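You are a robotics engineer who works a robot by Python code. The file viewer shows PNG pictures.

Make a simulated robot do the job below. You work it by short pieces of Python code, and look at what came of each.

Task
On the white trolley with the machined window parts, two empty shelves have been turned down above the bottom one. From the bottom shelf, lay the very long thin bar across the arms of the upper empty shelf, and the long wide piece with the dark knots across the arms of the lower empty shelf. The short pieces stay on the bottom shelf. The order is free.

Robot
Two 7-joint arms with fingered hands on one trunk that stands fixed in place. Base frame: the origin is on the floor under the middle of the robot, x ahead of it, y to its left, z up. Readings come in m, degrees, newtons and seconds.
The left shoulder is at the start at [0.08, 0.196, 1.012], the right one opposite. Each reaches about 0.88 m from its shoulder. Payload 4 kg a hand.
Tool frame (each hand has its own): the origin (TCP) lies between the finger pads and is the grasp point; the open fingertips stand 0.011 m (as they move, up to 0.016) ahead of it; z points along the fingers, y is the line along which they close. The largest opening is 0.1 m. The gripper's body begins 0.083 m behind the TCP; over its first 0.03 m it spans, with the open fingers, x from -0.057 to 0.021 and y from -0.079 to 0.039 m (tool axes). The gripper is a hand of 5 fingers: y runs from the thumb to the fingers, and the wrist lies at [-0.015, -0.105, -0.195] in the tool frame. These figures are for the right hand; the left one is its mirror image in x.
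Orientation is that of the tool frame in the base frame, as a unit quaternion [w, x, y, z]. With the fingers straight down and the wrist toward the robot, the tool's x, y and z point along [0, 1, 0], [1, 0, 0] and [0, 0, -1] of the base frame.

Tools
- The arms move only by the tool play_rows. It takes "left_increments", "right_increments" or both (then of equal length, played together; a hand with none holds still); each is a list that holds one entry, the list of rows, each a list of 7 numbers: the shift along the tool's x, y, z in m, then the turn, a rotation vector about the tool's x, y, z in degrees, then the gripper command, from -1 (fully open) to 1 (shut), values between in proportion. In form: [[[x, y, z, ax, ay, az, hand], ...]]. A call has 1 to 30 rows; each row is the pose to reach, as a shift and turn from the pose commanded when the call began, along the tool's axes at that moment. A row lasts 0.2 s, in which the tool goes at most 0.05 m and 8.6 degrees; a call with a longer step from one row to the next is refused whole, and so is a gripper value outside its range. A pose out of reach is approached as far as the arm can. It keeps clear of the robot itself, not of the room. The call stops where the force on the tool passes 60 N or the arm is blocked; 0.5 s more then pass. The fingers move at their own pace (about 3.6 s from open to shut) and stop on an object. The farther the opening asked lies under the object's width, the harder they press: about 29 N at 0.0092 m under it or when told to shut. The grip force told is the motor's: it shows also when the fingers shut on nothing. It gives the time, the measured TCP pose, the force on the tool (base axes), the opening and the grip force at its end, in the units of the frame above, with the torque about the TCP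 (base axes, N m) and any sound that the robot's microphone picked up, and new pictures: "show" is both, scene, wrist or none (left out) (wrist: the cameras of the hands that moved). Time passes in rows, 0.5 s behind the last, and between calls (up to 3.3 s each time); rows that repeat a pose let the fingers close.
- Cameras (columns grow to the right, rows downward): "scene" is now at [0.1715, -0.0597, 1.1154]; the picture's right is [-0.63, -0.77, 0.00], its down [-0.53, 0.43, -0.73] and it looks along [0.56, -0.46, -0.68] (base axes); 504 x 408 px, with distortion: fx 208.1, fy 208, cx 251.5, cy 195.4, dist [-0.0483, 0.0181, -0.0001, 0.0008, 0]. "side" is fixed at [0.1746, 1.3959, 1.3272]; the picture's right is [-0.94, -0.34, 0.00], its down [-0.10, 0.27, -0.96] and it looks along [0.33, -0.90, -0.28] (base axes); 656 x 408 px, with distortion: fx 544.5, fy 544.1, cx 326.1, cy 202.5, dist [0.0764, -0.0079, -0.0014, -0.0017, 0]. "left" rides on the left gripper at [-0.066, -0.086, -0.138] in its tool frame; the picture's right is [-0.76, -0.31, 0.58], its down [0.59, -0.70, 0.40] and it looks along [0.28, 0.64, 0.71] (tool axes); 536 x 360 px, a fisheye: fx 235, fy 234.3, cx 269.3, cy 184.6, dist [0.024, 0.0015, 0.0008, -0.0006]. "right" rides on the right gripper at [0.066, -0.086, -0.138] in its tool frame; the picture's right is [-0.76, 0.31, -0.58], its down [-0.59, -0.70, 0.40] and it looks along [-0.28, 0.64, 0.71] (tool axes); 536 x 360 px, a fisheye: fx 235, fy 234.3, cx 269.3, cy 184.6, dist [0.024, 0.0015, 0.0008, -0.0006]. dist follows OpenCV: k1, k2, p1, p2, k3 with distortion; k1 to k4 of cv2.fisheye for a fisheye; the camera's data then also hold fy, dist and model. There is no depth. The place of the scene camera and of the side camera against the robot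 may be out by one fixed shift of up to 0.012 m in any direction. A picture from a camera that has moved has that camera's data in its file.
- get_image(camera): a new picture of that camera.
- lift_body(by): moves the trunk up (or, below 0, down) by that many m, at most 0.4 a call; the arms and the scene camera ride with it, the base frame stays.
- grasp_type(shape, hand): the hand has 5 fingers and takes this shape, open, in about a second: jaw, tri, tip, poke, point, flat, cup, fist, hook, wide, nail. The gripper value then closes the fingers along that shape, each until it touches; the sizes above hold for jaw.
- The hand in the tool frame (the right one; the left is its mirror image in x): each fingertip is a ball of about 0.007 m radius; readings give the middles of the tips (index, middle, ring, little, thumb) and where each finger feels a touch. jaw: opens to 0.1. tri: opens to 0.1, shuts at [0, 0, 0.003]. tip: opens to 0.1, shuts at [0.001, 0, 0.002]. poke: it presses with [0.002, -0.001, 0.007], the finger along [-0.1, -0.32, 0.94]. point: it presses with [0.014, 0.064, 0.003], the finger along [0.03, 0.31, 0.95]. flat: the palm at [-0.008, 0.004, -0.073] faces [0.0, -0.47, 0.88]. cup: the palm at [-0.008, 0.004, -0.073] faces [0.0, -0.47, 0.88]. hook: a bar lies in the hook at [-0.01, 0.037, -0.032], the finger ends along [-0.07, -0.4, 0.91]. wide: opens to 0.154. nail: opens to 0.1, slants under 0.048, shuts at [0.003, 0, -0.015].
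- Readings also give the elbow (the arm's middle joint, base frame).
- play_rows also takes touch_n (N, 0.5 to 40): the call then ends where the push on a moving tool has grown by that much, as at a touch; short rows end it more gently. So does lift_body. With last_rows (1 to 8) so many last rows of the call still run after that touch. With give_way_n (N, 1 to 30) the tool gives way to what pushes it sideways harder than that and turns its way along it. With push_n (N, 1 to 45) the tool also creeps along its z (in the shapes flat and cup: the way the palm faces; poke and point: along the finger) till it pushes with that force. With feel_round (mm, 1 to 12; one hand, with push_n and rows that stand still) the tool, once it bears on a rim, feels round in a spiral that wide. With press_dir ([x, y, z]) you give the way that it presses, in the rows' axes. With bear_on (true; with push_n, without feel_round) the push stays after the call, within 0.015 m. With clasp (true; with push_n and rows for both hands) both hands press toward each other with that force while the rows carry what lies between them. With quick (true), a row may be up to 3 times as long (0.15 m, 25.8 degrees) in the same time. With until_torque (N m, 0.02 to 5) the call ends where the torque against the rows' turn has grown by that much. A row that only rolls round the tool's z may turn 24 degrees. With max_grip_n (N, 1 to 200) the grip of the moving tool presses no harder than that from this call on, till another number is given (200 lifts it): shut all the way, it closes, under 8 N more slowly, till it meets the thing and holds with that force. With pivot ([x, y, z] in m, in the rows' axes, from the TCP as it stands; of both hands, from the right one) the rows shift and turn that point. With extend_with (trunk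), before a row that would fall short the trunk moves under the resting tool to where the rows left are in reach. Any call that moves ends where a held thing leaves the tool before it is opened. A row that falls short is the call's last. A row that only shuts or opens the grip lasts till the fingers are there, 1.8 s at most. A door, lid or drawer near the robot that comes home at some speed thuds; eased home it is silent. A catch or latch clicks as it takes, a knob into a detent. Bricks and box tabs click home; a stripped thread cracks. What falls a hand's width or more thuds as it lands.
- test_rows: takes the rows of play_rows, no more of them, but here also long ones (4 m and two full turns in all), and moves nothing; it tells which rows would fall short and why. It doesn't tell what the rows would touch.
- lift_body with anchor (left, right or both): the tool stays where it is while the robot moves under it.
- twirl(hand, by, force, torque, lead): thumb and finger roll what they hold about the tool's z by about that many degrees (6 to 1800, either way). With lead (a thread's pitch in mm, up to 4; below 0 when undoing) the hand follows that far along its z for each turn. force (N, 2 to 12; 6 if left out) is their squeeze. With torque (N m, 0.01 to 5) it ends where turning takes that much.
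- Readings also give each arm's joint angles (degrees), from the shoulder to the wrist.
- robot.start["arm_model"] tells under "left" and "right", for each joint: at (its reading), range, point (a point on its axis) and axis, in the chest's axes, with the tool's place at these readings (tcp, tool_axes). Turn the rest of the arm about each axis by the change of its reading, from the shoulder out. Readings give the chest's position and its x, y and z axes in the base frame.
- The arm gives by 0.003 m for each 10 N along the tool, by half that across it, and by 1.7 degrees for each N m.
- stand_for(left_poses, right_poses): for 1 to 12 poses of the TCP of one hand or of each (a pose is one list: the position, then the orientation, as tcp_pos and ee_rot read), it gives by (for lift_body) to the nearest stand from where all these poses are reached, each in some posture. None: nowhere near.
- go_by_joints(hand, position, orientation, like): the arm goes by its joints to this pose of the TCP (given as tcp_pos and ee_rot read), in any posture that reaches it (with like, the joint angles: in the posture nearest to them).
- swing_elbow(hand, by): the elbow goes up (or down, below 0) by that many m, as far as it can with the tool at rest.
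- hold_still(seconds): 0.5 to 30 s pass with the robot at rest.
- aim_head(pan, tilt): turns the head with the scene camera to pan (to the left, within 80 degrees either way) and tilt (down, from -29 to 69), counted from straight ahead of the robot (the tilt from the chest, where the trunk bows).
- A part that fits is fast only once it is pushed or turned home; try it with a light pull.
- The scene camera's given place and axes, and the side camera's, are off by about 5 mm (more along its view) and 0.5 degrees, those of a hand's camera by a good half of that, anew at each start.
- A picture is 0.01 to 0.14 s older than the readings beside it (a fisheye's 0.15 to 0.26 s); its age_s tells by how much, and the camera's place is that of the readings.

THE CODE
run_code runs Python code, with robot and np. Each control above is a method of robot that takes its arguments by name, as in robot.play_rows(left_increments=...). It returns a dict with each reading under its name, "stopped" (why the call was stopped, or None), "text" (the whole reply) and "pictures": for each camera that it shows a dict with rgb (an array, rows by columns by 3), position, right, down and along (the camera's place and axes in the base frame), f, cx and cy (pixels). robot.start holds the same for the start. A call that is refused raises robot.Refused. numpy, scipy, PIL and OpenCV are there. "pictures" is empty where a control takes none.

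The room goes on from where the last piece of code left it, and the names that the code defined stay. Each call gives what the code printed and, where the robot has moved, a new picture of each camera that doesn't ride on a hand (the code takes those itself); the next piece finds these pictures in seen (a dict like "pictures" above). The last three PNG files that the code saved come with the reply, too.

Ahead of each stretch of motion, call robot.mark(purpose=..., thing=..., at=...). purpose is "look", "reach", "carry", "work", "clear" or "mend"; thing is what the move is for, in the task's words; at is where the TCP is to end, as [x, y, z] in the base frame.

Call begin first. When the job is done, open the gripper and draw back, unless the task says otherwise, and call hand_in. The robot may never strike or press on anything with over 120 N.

Request:
begin()

```text
The code runs in /workdir/runs/start0.
t: 0.0
left_tcp_pos: [0.5478, 0.1718, 1.2667]
left_ee_rot: [0.0, 0.706, 0.708, 0.001]
left_force: [-0.1, 0.1, 0.8]
left_torque: [0.02, 0.0, -0.02]
left_opening: 0.0996
left_grip_force: 0.0
left_shape: jaw
left_fingertips: [[-0.0053, 0.055, -0.0001], [0.011, 0.0577, 0.0035], [0.0277, 0.0585, -0.0001], [0.0426, 0.0526, -0.0207], [0.0004, -0.0577, 0.003]]
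left_joint angles: [138.3, 29.3, -62.7, 69.5, 79.5, -115.2, 37.9]
left_elbow: [0.3224, 0.3405, 1.2084]
right_tcp_pos: [0.5858, -0.2553, 1.2412]
right_ee_rot: [0.0, 0.707, 0.707, 0.0]
right_force: [0.0, 0.1, -0.4]
right_torque: [0.01, 0.02, 0.0]
right_opening: 0.1
right_grip_force: 0.1
right_shape: jaw
right_fingertips: [[0.006, 0.0555, -0.001], [-0.0111, 0.057, 0.0048], [-0.0275, 0.057, 0.0003], [-0.0432, 0.0524, -0.0212], [-0.0001, -0.0576, 0.0025]]
right_joint angles: [130.3, 33.5, -53.4, 65.1, 68.6, -115.2, 24.5]
right_elbow: [0.3352, -0.3626, 1.1735]
trunk travel left (down, up): [-0.212, 0.534]
chest position: [0.0612, 0.0002, 1.016]
chest axes: [[0.9793, 0.0004, -0.2024], [-0.0004, 1.0, 0.0], [0.2024, 0.0001, 0.9793]]
head pan, tilt: [-39.4, 43.1]
at 0 s; pictures: scene, side
```

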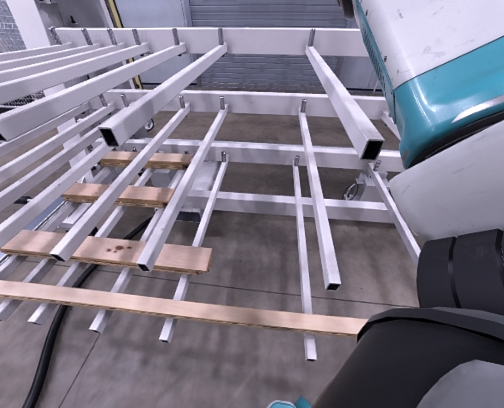

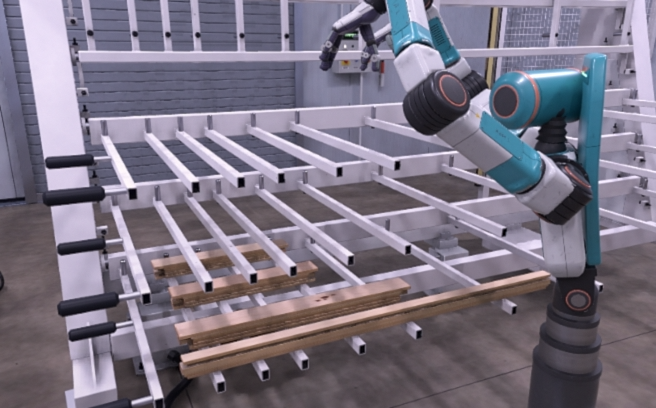

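```python
import cv2, json
from PIL import Image
print(robot.start.keys())
print(robot.start['text'])
print(json.dumps(robot.start['arm_model']))
for k,v in robot.start['pictures'].items():
    print(k,{a:b for a,b in v.items() if a!='rgb'})
    im=Image.fromarray(v['rgb']); im.resize((im.width*3,im.height*3),Image.LANCZOS).save(f'{k}0.png')
```

```text
dict_keys(['stopped', 'text', 't', 'left_tcp_pos', 'left_ee_rot', 'left_force', 'left_torque', 'left_opening', 'left_grip_force', 'left_shape', 'left_fingertips', 'left_joint angles', 'left_elbow', 'right_tcp_pos', 'right_ee_rot', 'right_force', 'right_torque', 'right_opening', 'right_grip_force', 'right_shape', 'right_fingertips', 'right_joint angles', 'right_elbow', 'trunk travel left (down, up)', 'chest position', 'chest axes', 'head pan, tilt', 'pictures', 'arm_model'])
t: 0.0
left_tcp_pos: [0.5478, 0.1718, 1.2667]
left_ee_rot: [0.0, 0.706, 0.708, 0.001]
left_force: [-0.1, 0.1, 0.8]
left_torque: [0.02, 0.0, -0.02]
left_opening: 0.0996
left_grip_force: 0.0
left_shape: jaw
left_fingertips: [[-0.0053, 0.055, -0.0001], [0.011, 0.0577, 0.0035], [0.0277, 0.0585, -0.0001], [0.0426, 0.0526, -0.0207], [0.0004, -0.0577, 0.003]]
left_joint angles: [138.3, 29.3, -62.7, 69.5, 79.5, -115.2, 37.9]
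left_elbow: [0.3224, 0.3405, 1.2084]
right_tcp_pos: [0.5858, -0.2553, 1.2412]
right_ee_rot: [0.0, 0.707, 0.707, 0.0]
right_force: [0.0, 0.1, -0.4]
right_torque: [0.01, 0.02, 0.0]
right_opening: 0.1
right_grip_force: 0.1
right_shape: jaw
right_fingertips: [[0.006, 0.0555, -0.001], [-0.0111, 0.057, 0.0048], [-0.0275, 0.057, 0.0003], [-0.0432, 0.0524, -0.0212], [-0.0001, -0.0576, 0.0025]]
right_joint angles: [130.3, 33.5, -53.4, 65.1, 68.6, -115.2, 24.5]
right_elbow: [0.3352, -0.3626, 1.1735]
trunk travel left (down, up): [-0.212, 0.534]
chest position: [0.0612, 0.0002, 1.016]
chest axes: [[0.9793, 0.0004, -0.2024], [-0.0004, 1.0, 0.0], [0.2024, 0.0001, 0.9793]]
head pan, tilt: [-39.4, 43.1]
{"left": {"at": [138.27, 29.3, -62.72, 69.53, 79.51, -115.17, 37.88], "range": [[-66.0, 170.0], [-23.0, 147.0], [-147.0, 147.0], [2.0, 144.0], [-164.0, 164.0], [-115.0, 115.0], [-172.0, 172.0]], "point": [[0.0195, 0.1252, 0.0002], [0.0195, 0.1962, 0.0002], [0.0792, 0.2466, 0.0673], [0.2169, 0.3406, 0.2428], [0.2496, 0.3065, 0.3376], [0.2827, 0.187, 0.5137], [0.3239, 0.187, 0.4774]], "axis": [[0.0, -1.0, 0.0], [-0.7466, 0.0, 0.6652], [-0.5801, -0.4894, -0.6511], [0.8128, -0.3997, -0.4238], [-0.1535, 0.5549, -0.8176], [-0.4045, -0.7902, -0.4604], [-0.7507, -0.0006, 0.6606]], "slides": [false, false, false, false, false, false, false], "tcp": [0.4251, 0.1721, 0.344], "tool_axes": [[-0.0014, 1.0, -0.0007], [0.9794, 0.0015, 0.202], [0.202, -0.0004, -0.9794]]}, "right": {"at": [130.3, 33.46, -53.45, 65.08, 68.55, -115.17, 24.53], "range": [[-66.0, 170.0], [-23.0, 147.0], [-147.0, 147.0], [2.0, 144.0], [-164.0, 164.0], [-115.0, 115.0], [-172.0, 172.0]], "point": [[0.0195, -0.1252, 0.0002], [0.0195, -0.1962, 0.0002], [0.0849, -0.2529, 0.0558], [0.2363, -0.365, 0.2081], [0.2772, -0.3508, 0.3046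], [0.3256, -0.2699, 0.4983], [0.3669, -0.2699, 0.462]], "axis": [[0.0, -1.0, 0.0], [0.6471, 0.0, -0.7624], [0.636, -0.5514, 0.5399], [-0.7702, -0.4968, 0.3999], [0.2247, 0.3754, 0.8992], [0.2739, -0.9099, 0.3114], [0.7508, -0.0001, -0.6605]], "slides": [false, false, false, false, false, false, false], "tcp": [0.4681, -0.2549, 0.3286], "tool_axes": [[0.0003, 1.0, 0.0003], [0.9794, -0.0004, 0.2021], [0.2021, 0.0002, -0.9794]]}}
scene {'position': array([ 0.1715, -0.0597,  1.1154]), 'right': array([-6.342e-01, -7.731e-01,  3.000e-04]), 'down': array([-0.5285,  0.4333, -0.73  ]), 'along': array([ 0.5643, -0.4632, -0.6834]), 'f': 208.1, 'cx': 251.5, 'cy': 195.4, 'fy': 208.0, 'dist': array([-0.0483,  0.0181, -0.0001,  0.0008,  0.    ]), 'model': 'radial', 'age_s': 0.1}
right {'position': array([ 0.4989, -0.1888,  1.3815]), 'right': array([ 0.3075, -0.757 ,  0.5765]), 'down': array([-0.7044, -0.5884, -0.3969]), 'along': array([ 0.6397, -0.284 , -0.7142]), 'f': 235.0, 'cx': 269.3, 'cy': 184.6, 'fy': 234.3, 'dist': array([ 0.024 ,  0.0015,  0.0008, -0.0006]), 'model': 'fisheye', 'age_s': 0.229}
left {'position': array([0.462 , 0.1045, 1.4038]), 'right': array([-0.305 , -0.7577, -0.577 ]), 'down': array([-0.7044,  0.5872, -0.3988]), 'along': array([ 0.6409,  0.2848, -0.7128]), 'f': 235.0, 'cx': 269.3, 'cy': 184.6, 'fy': 234.3, 'dist': array([ 0.024 ,  0.0015,  0.0008, -0.0006]), 'model': 'fisheye', 'age_s': 0.178}
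side {'position': array([0.1746, 1.3959, 1.3272]), 'right': array([-0.9404, -0.3401,  0.    ]), 'down': array([-0.0969,  0.268 , -0.9585]), 'along': array([ 0.326 , -0.9014, -0.285 ]), 'f': 544.5, 'cx': 326.1, 'cy': 202.5, 'fy': 544.1, 'dist': array([ 0.0764, -0.0079, -0.0014, -0.0017,  0.    ]), 'model': 'radial', 'age_s': 0.112}
at 0 s; pictures: right0.png, left0.png, side0.png
```

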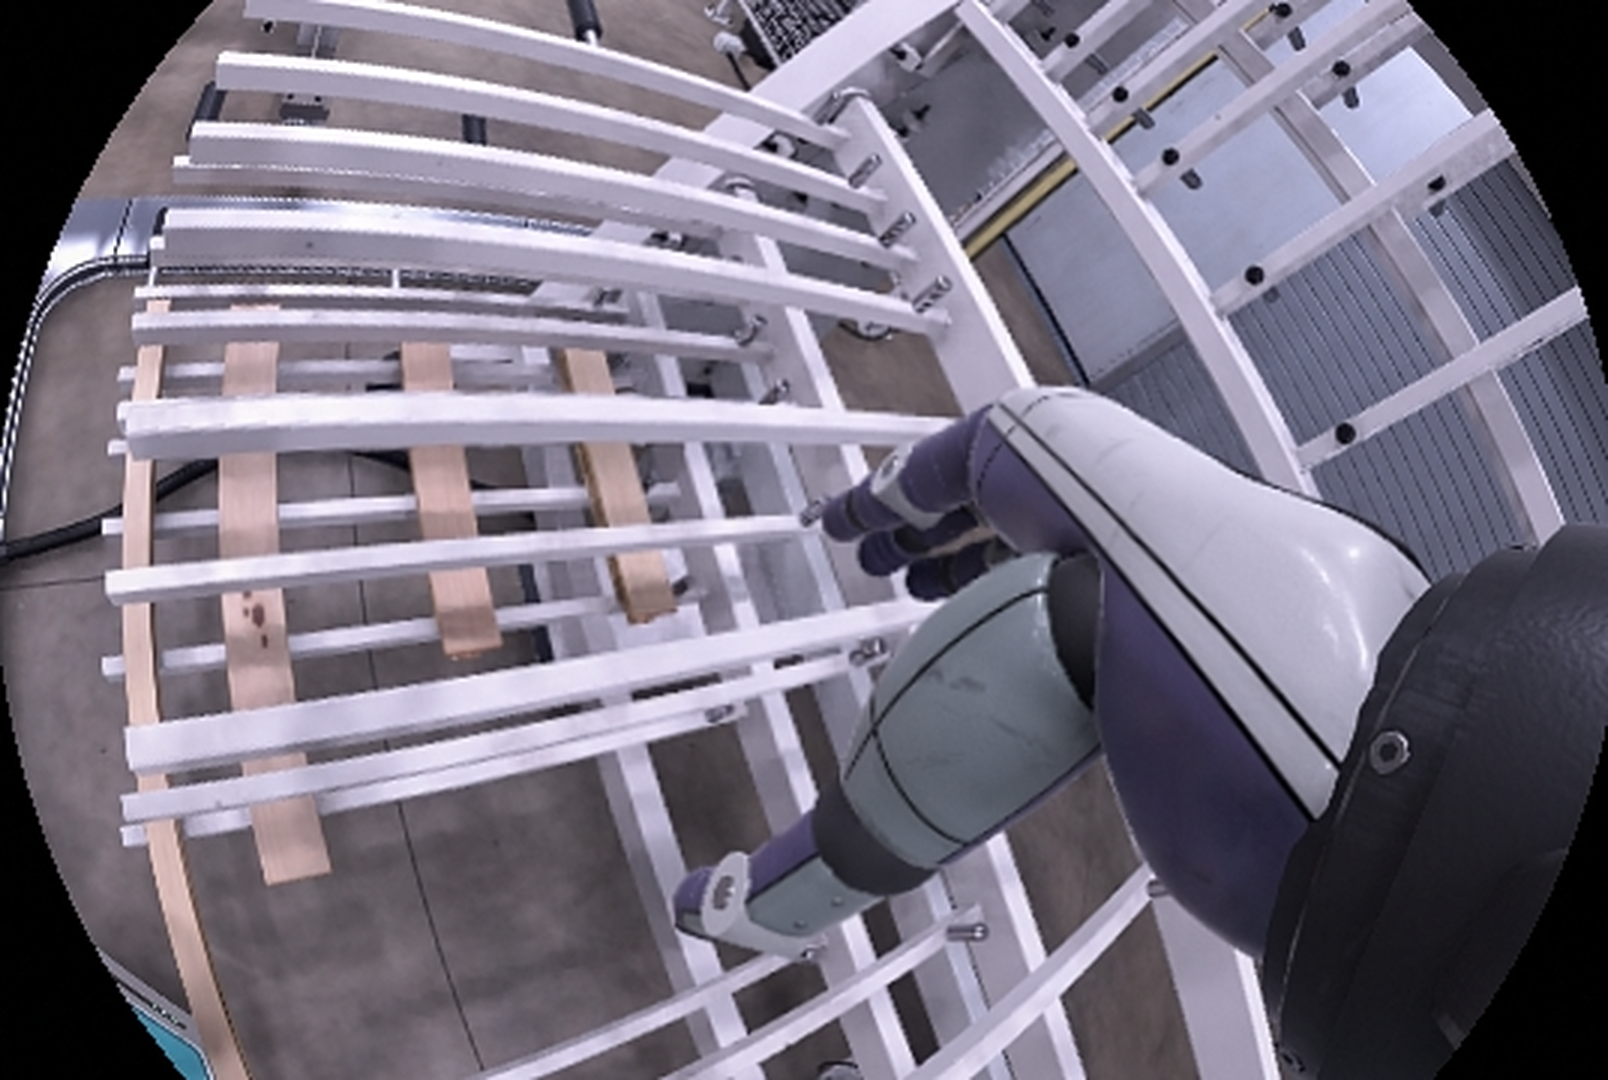

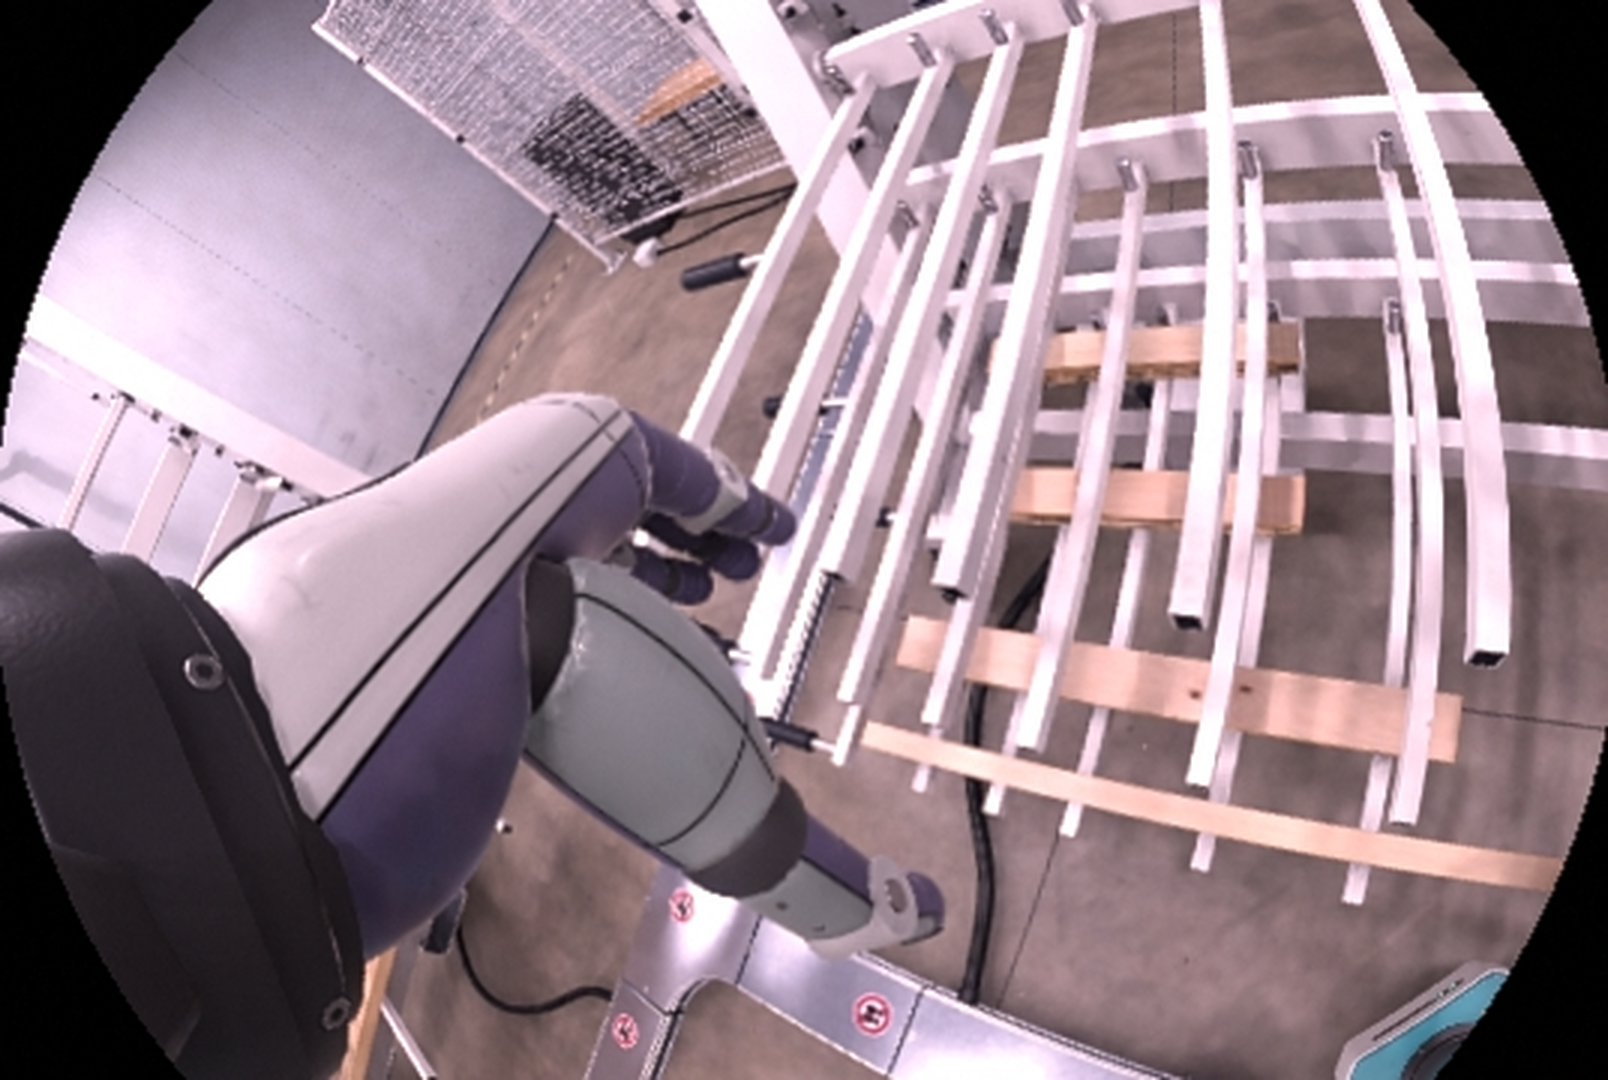

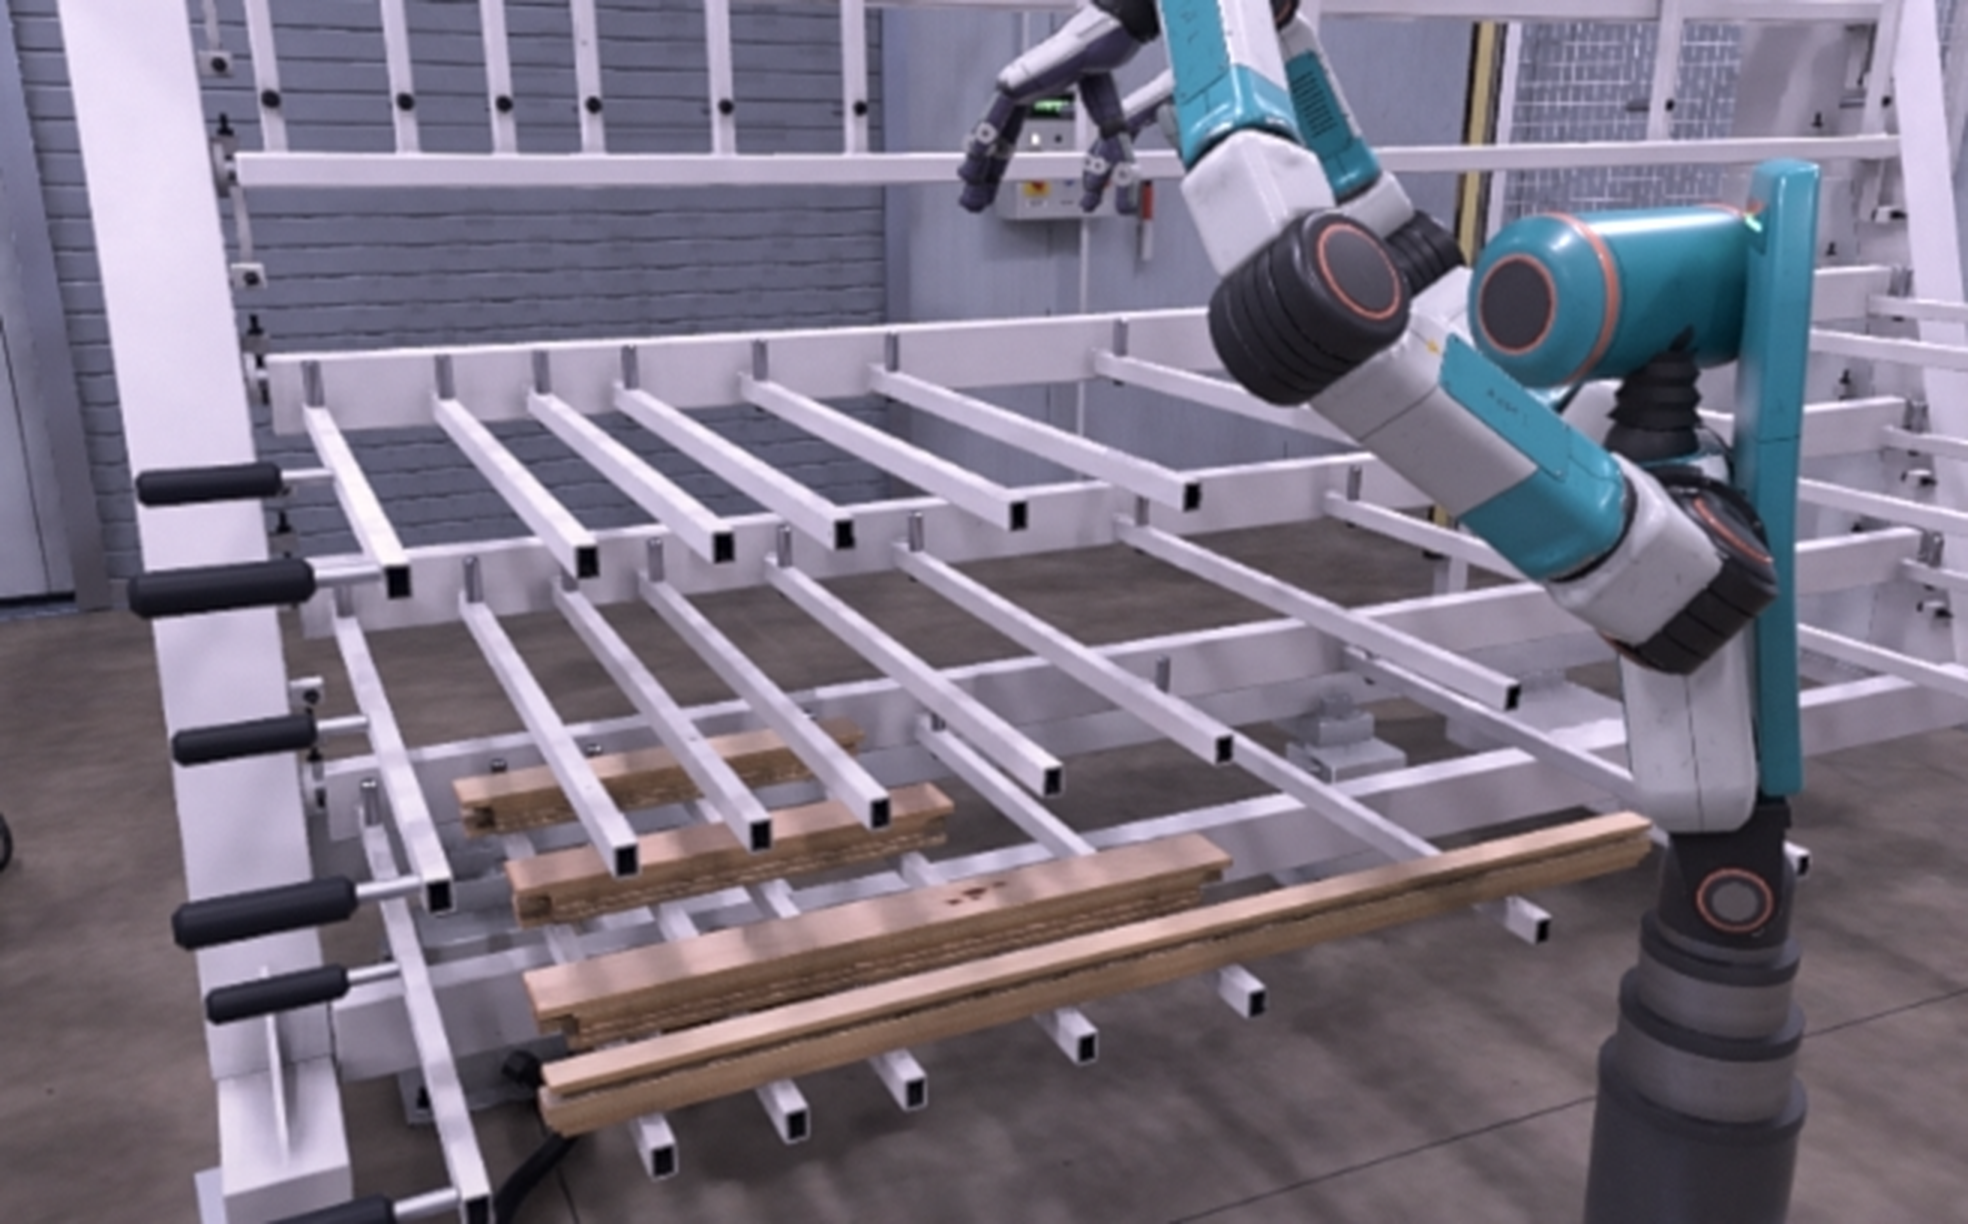

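View /workdir/runs/start0/scene0.png

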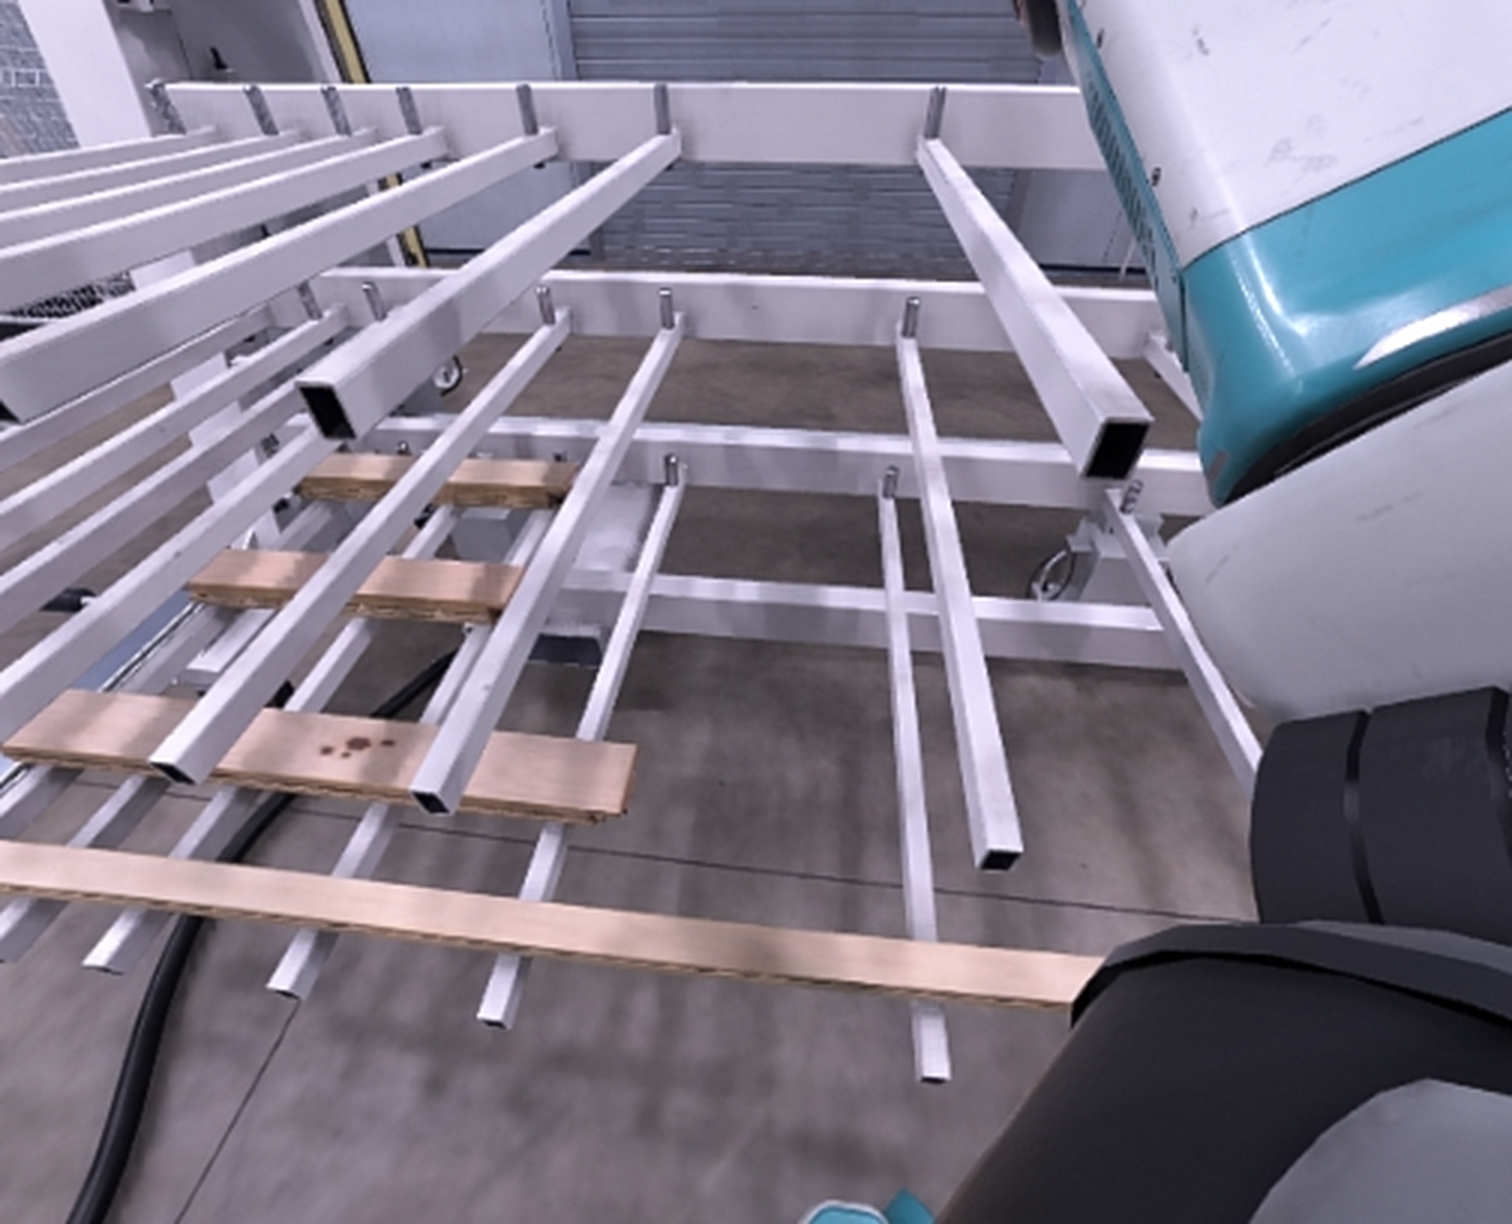

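```python
np.set_printoptions(precision=4,suppress=True,linewidth=160)
from scipy.spatial.transform import Rotation as Rot
from scipy.optimize import least_squares
def K(c): return np.array([[c['f'],0,c['cx']],[0,c.get('fy',c['f']),c['cy']],[0,0,1]])
def ray(c,uv):
    p=np.array([[uv]],float)
    if c.get('model')=='fisheye': n=cv2.fisheye.undistortPoints(p,K(c),np.array(c['dist'],float))[0,0]
    else: n=cv2.undistortPointsIter(p,K(c),np.array(c['dist'],float),None,None,(3,100,1e-9))[0,0]
    d=n[0]*c['right']+n[1]*c['down']+c['along']
    return np.array(c['position']),d/np.linalg.norm(d)
def proj(c,P):
    P=np.atleast_2d(np.array(P,float))-c['position']
    Q=np.stack([P@c['right'],P@c['down'],P@c['along']],1)
    if c.get('model')=='fisheye':
        r=np.hypot(Q[:,0],Q[:,1]); th=np.arctan2(r,Q[:,2]); k=c['dist']
        td=th*(1+k[0]*th**2+k[1]*th**4+k[2]*th**6+k[3]*th**8)
        return np.stack([c['cx']+c['f']*td*Q[:,0]/r,c['cy']+c['fy']*td*Q[:,1]/r],1)
    return cv2.projectPoints(Q,np.zeros(3),np.zeros(3),K(c),np.array(c['dist'],float))[0][:,0]
def u3(p,s=3): return ((p[0]+.5)/s-.5,(p[1]+.5)/s-.5)
def tri(obs):
    A=np.zeros((3,3));b=np.zeros(3);rs=[]
    for c,uv in obs:
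        o,d=ray(c,uv);M=np.eye(3)-np.outer(d,d);A+=M;b+=M@o;rs.append((o,M))
    X=np.linalg.solve(A,b)
    return X,np.array([np.linalg.norm(M@(X-o)) for o,M in rs])
def onz(c,uv,z):
    o,d=ray(c,uv);return o+d*(z-o[2])/d[2]
P0=robot.start['pictures']
sd,sc,cl,cr=P0['side'],P0['scene'],P0['left'],P0['right']
S={'U1':(398,581),'U2':(586,561),'U3':(723,547),'U4':(843,534),'U5':(1018,515),'U6':(1191,496),
'M1':(439,894),'M2':(625,859),'M3':(760,833),'M4':(879,812),'M5':(1051,780),'M6':(1224,748),'M7':(1512,696),
'B1':(477,1209),'B2':(663,1160),'B3':(796,1124),'B4':(914,1092),'B5':(1085,1046),'B6':(1256,1000),'B7':(1541,928),'B8':(1803,862)}
C={'U6':(327,410),'U7':(1117,449),'M5':(173,773),'M6':(432,801),'M7':(999,860),'B4':(103,968),'B5':(284,993),'B6':(493,1023),'B7':(933,1080)}
L={'U4':(951,594),'U5':(1187,622),'U6':(1487,659),'U3':(832,577),'M4':(1028,748),'M5':(1198,785),'M6':(1403,823),'B6':(1352,903),'B5':(1200,869),'B4':(1068,836)}
for k in S:
    ob=[(sd,u3(S[k]))]
    if k in C: ob.append((sc,u3(C[k])))
    if k in L: ob.append((cl,u3(L[k])))
    if len(ob)>1: print(k,*tri(ob))
# pin tops
for k,a,b in [('Up6',(891,336),(661,85)),('Up7',(1121,320),(938,88)),('Up5',(759,342),(524,86)),('Up4',(628,348),(403,88)),('Up1',(311,363),(157,85)),('Mp6',(1141,495),(666,290)),('Mp7',(1354,467),(913,298)),('Mp5',(915,514),(543,288)),('Bp6',(1162,659),(671,457))]:
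    print(k,*tri([(sd,u3(a)),(sc,u3(b))]))
```

```text
U3 [0.8021 0.2596 0.9948] [0.0045 0.0045]
U4 [0.728  0.1849 0.994 ] [0.0063 0.0063]
U5 [0.6124 0.068  0.9952] [0.0062 0.0062]
U6 [ 0.4865 -0.0666  0.9905] [0.0092 0.006  0.0086]
M4 [0.6774 0.2347 0.7714] [0.0064 0.0064]
M5 [0.5648 0.1101 0.7652] [0.0081 0.0086 0.0109]
M6 [ 0.436  -0.0167  0.7686] [0.0077 0.0076 0.0102]
M7 [ 0.2    -0.2578  0.7697] [0.0013 0.0013]
B4 [0.6309 0.2771 0.5404] [0.0068 0.0112 0.0137]
B5 [0.5142 0.1606 0.542 ] [0.0076 0.0092 0.0125]
B6 [0.3863 0.0346 0.5461] [0.0076 0.0088 0.0122]
B7 [ 0.1511 -0.2109  0.5432] [0.0014 0.0014]
Up6 [ 1.02   -0.6006  1.055 ] [0.002 0.002]
Up7 [ 0.7744 -0.8442  1.0569] [0.0042 0.0042]
Up5 [ 1.1471 -0.4727  1.0555] [0.0031 0.0031]
Up4 [ 1.2645 -0.3551  1.0553] [0.0043 0.0043]
Up1 [ 1.5186 -0.1071  1.0555] [0.0038 0.0038]
Mp6 [ 0.6108 -0.3296  0.9434] [0.0115 0.0115]
Mp7 [ 0.3859 -0.3474  0.9883] [0.0134 0.0134]
Mp5 [ 0.882  -0.3372  0.8892] [0.0023 0.0023]
Bp6 [ 0.5895 -0.3104  0.7823] [0.0348 0.0348]
at 0 s; pictures: none, as the robot has not moved
```

```python
from PIL import ImageDraw
def crop(c,box,s,name,pts=None,grid=10,lines=None):
    im=Image.fromarray(c['rgb']).crop(box).resize(((box[2]-box[0])*s,(box[3]-box[1])*s),Image.BICUBIC)
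    d=ImageDraw.Draw(im)
    f=lambda p:((p[0]-box[0]+.5)*s,(p[1]-box[1]+.5)*s)
    if grid:
        for x in range((box[0]//grid+1)*grid,box[2],grid):
            X=f((x,0))[0]; d.line([(X,0),(X,8)],fill='yellow'); d.text((X+2,8),str(x),fill='yellow')
            for y in range((box[1]//grid+1)*grid,box[3],grid):
                Y=f((0,y))[1]; d.ellipse([X-1,Y-1,X+1,Y+1],fill='yellow')
        for y in range((box[1]//grid+1)*grid,box[3],grid):
            Y=f((0,y))[1]; d.line([(0,Y),(8,Y)],fill='yellow'); d.text((10,Y-5),str(y),fill='yellow')
    if pts is not None:
        for p in pts:
            X,Y=f(p); d.ellipse([X-3,Y-3,X+3,Y+3],outline='red')
    if lines is not None:
        for l in lines: d.line([f(p) for p in l],fill=(0,255,0))
    im.save(name)
def avg(cam,n=6):
    ps=[robot.get_image(camera=cam)['pictures'][cam] for i in range(n)]
    c=dict(ps[-1]); c['rgb']=np.mean([p['rgb'] for p in ps],0).round().astype(np.uint8); return c
sd=avg('side'); sc=avg('scene'); cl=avg('left'); cr=avg('right')
for c in (sd,sc,cl,cr): print(c['position'],c['along'])
crop(sd,(160,300,280,408),12,'a.png')
crop(sd,(370,255,570,350),8,'b.png')
crop(sc,(0,210,230,350),8,'c.png')
```

```text
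[0.1746 1.3959 1.3272] [ 0.326  -0.9014 -0.285 ]
[ 0.1715 -0.0597  1.1154] [ 0.5643 -0.4632 -0.6834]
[0.462  0.1045 1.4038] [ 0.6409  0.2848 -0.7128]
[ 0.4989 -0.1888  1.3815] [ 0.6397 -0.284  -0.7142]
at 0 s; pictures: a.png, b.png, c.png
```

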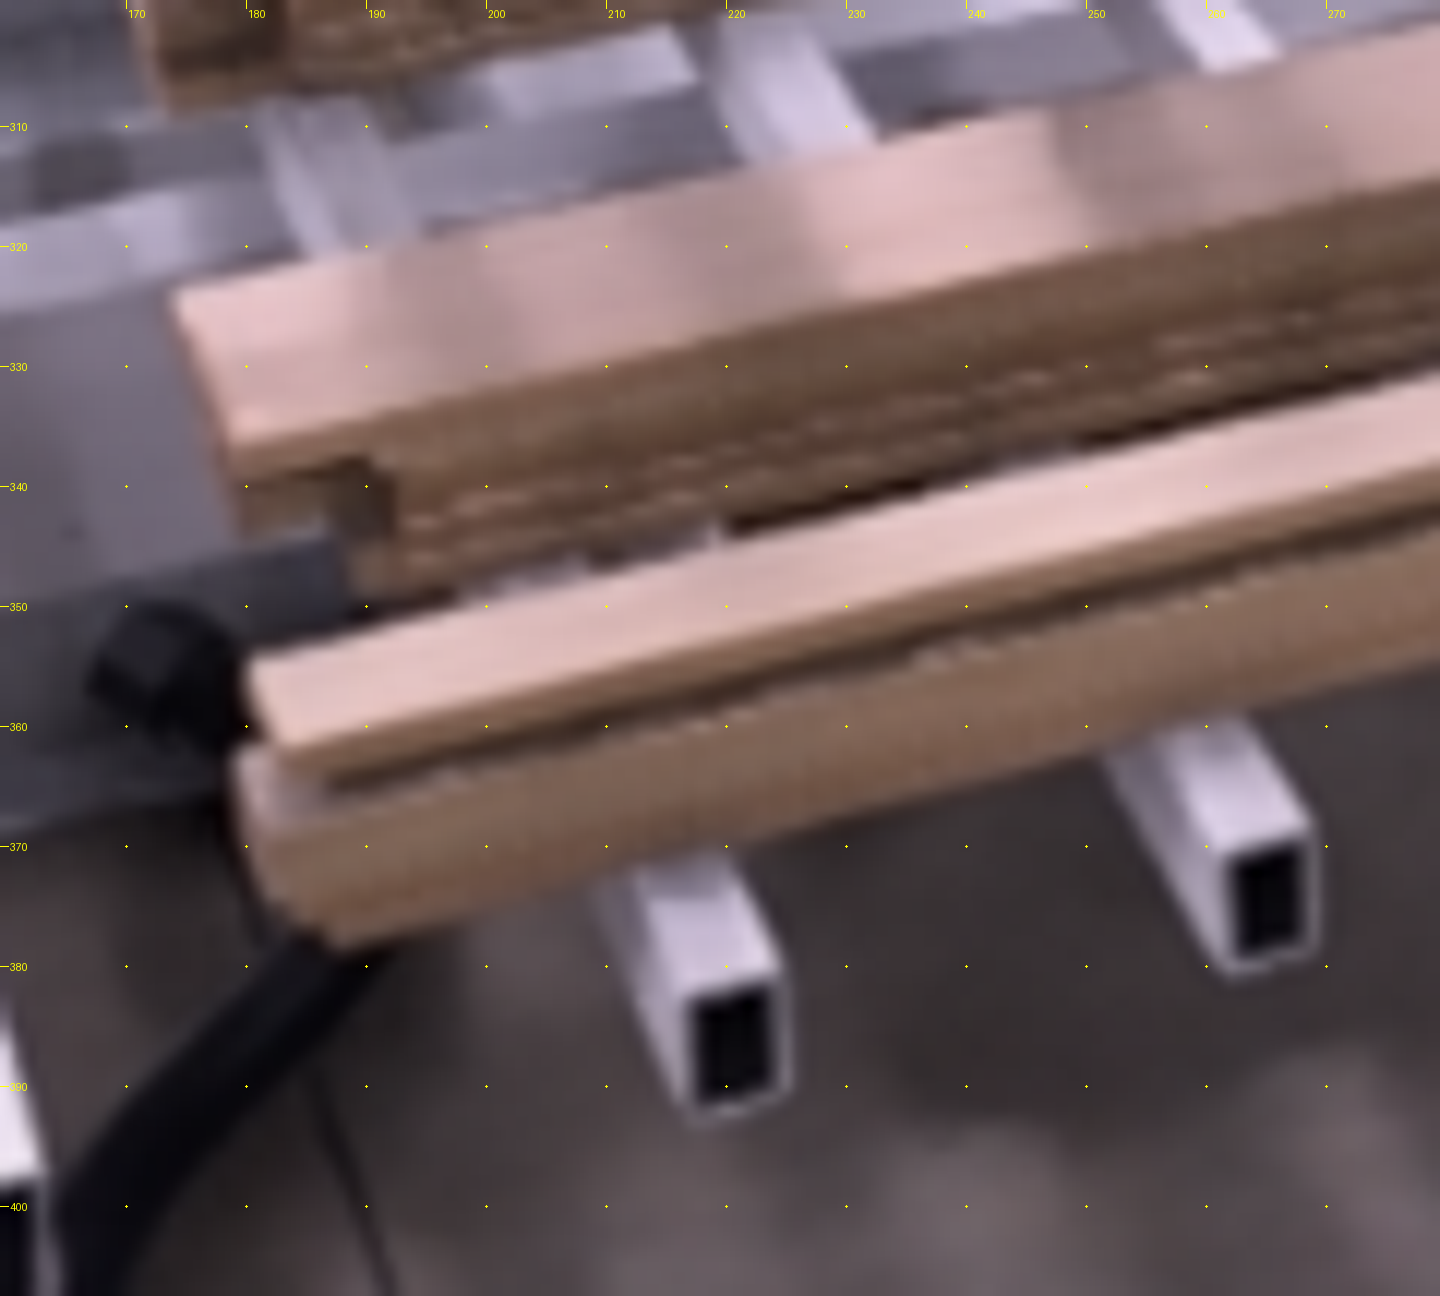

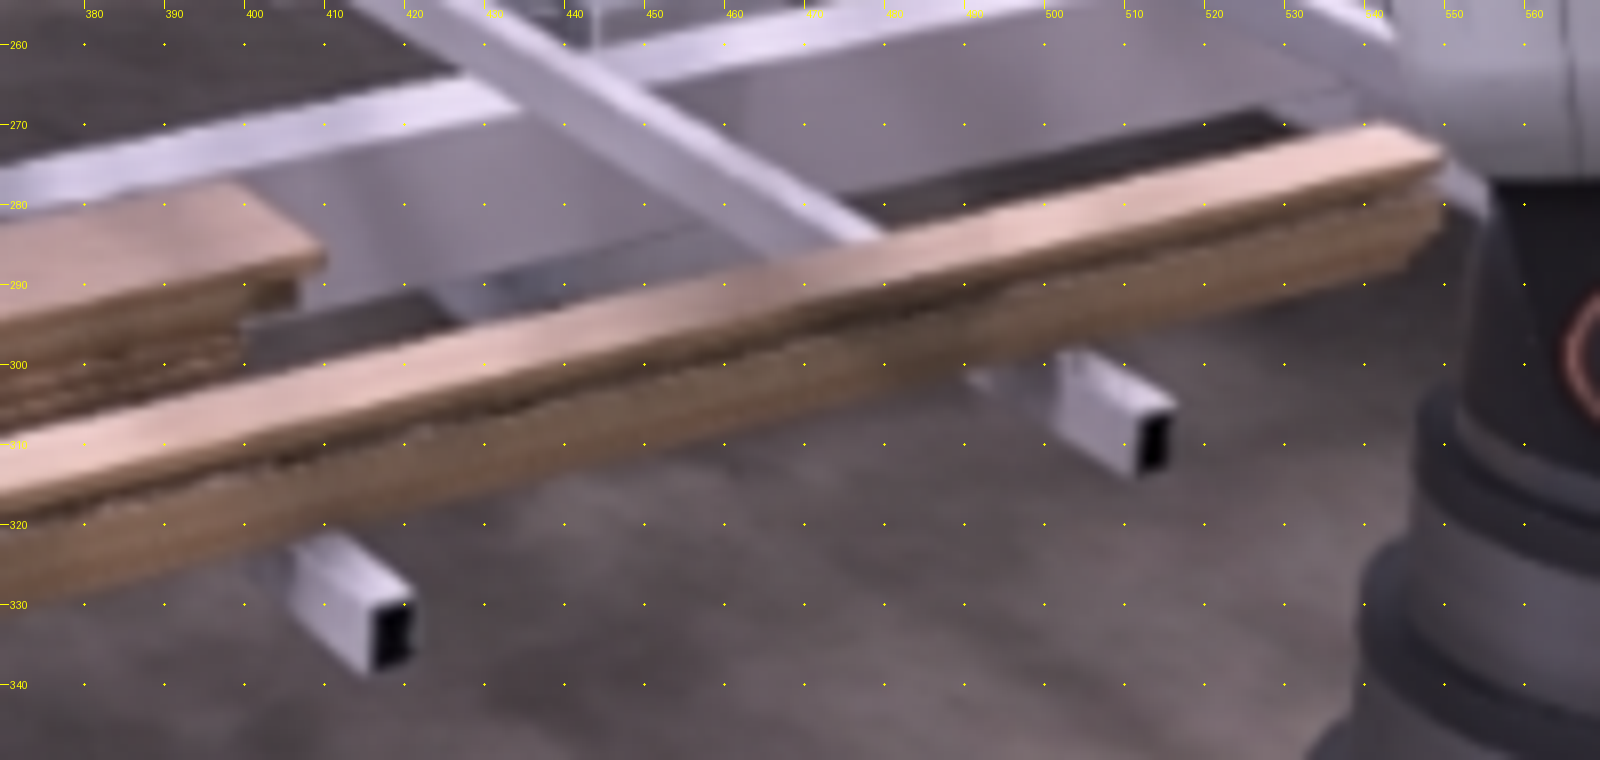

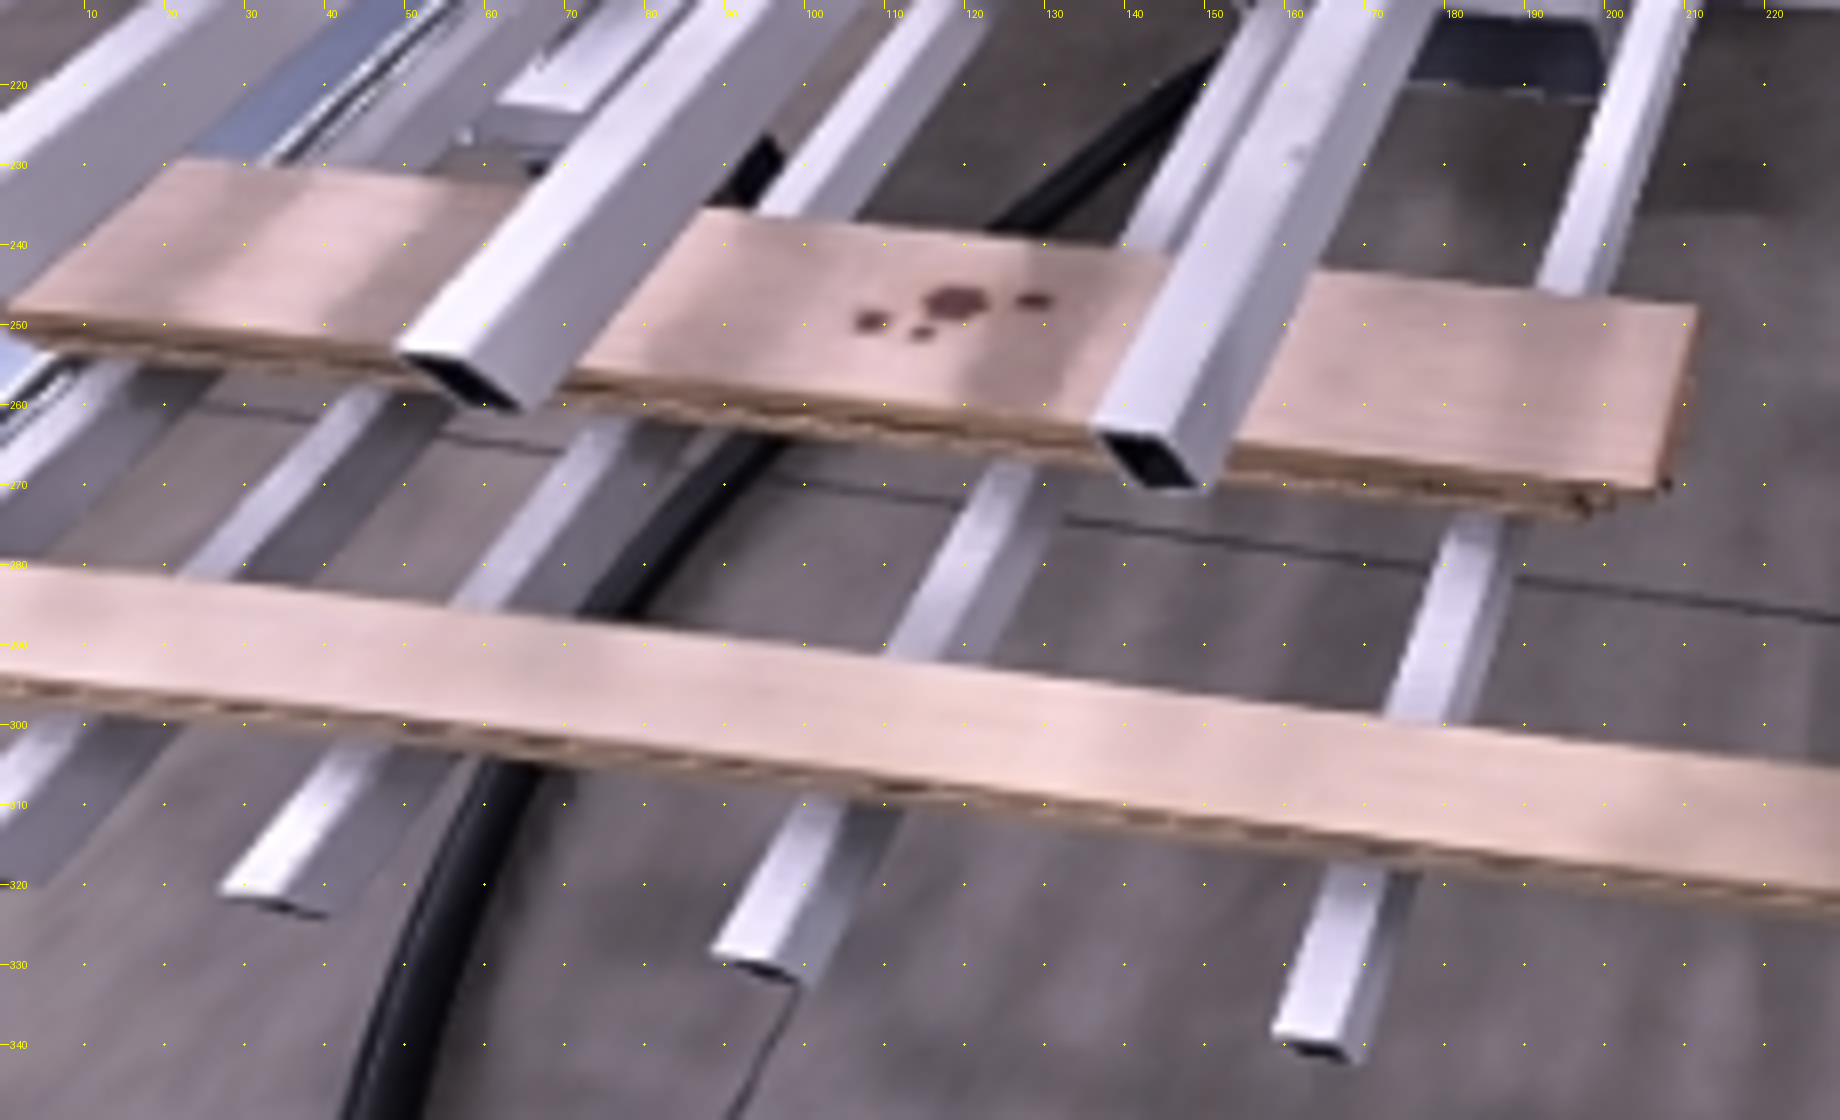

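```python
crop(cl,(260,170,536,320),7,'a.png')
crop(cr,(20,80,140,310),8,'b.png')
crop(sc,(80,110,400,380),5,'c.png',grid=20)
```

```text
at 0 s; pictures: a.png, b.png, c.png
```

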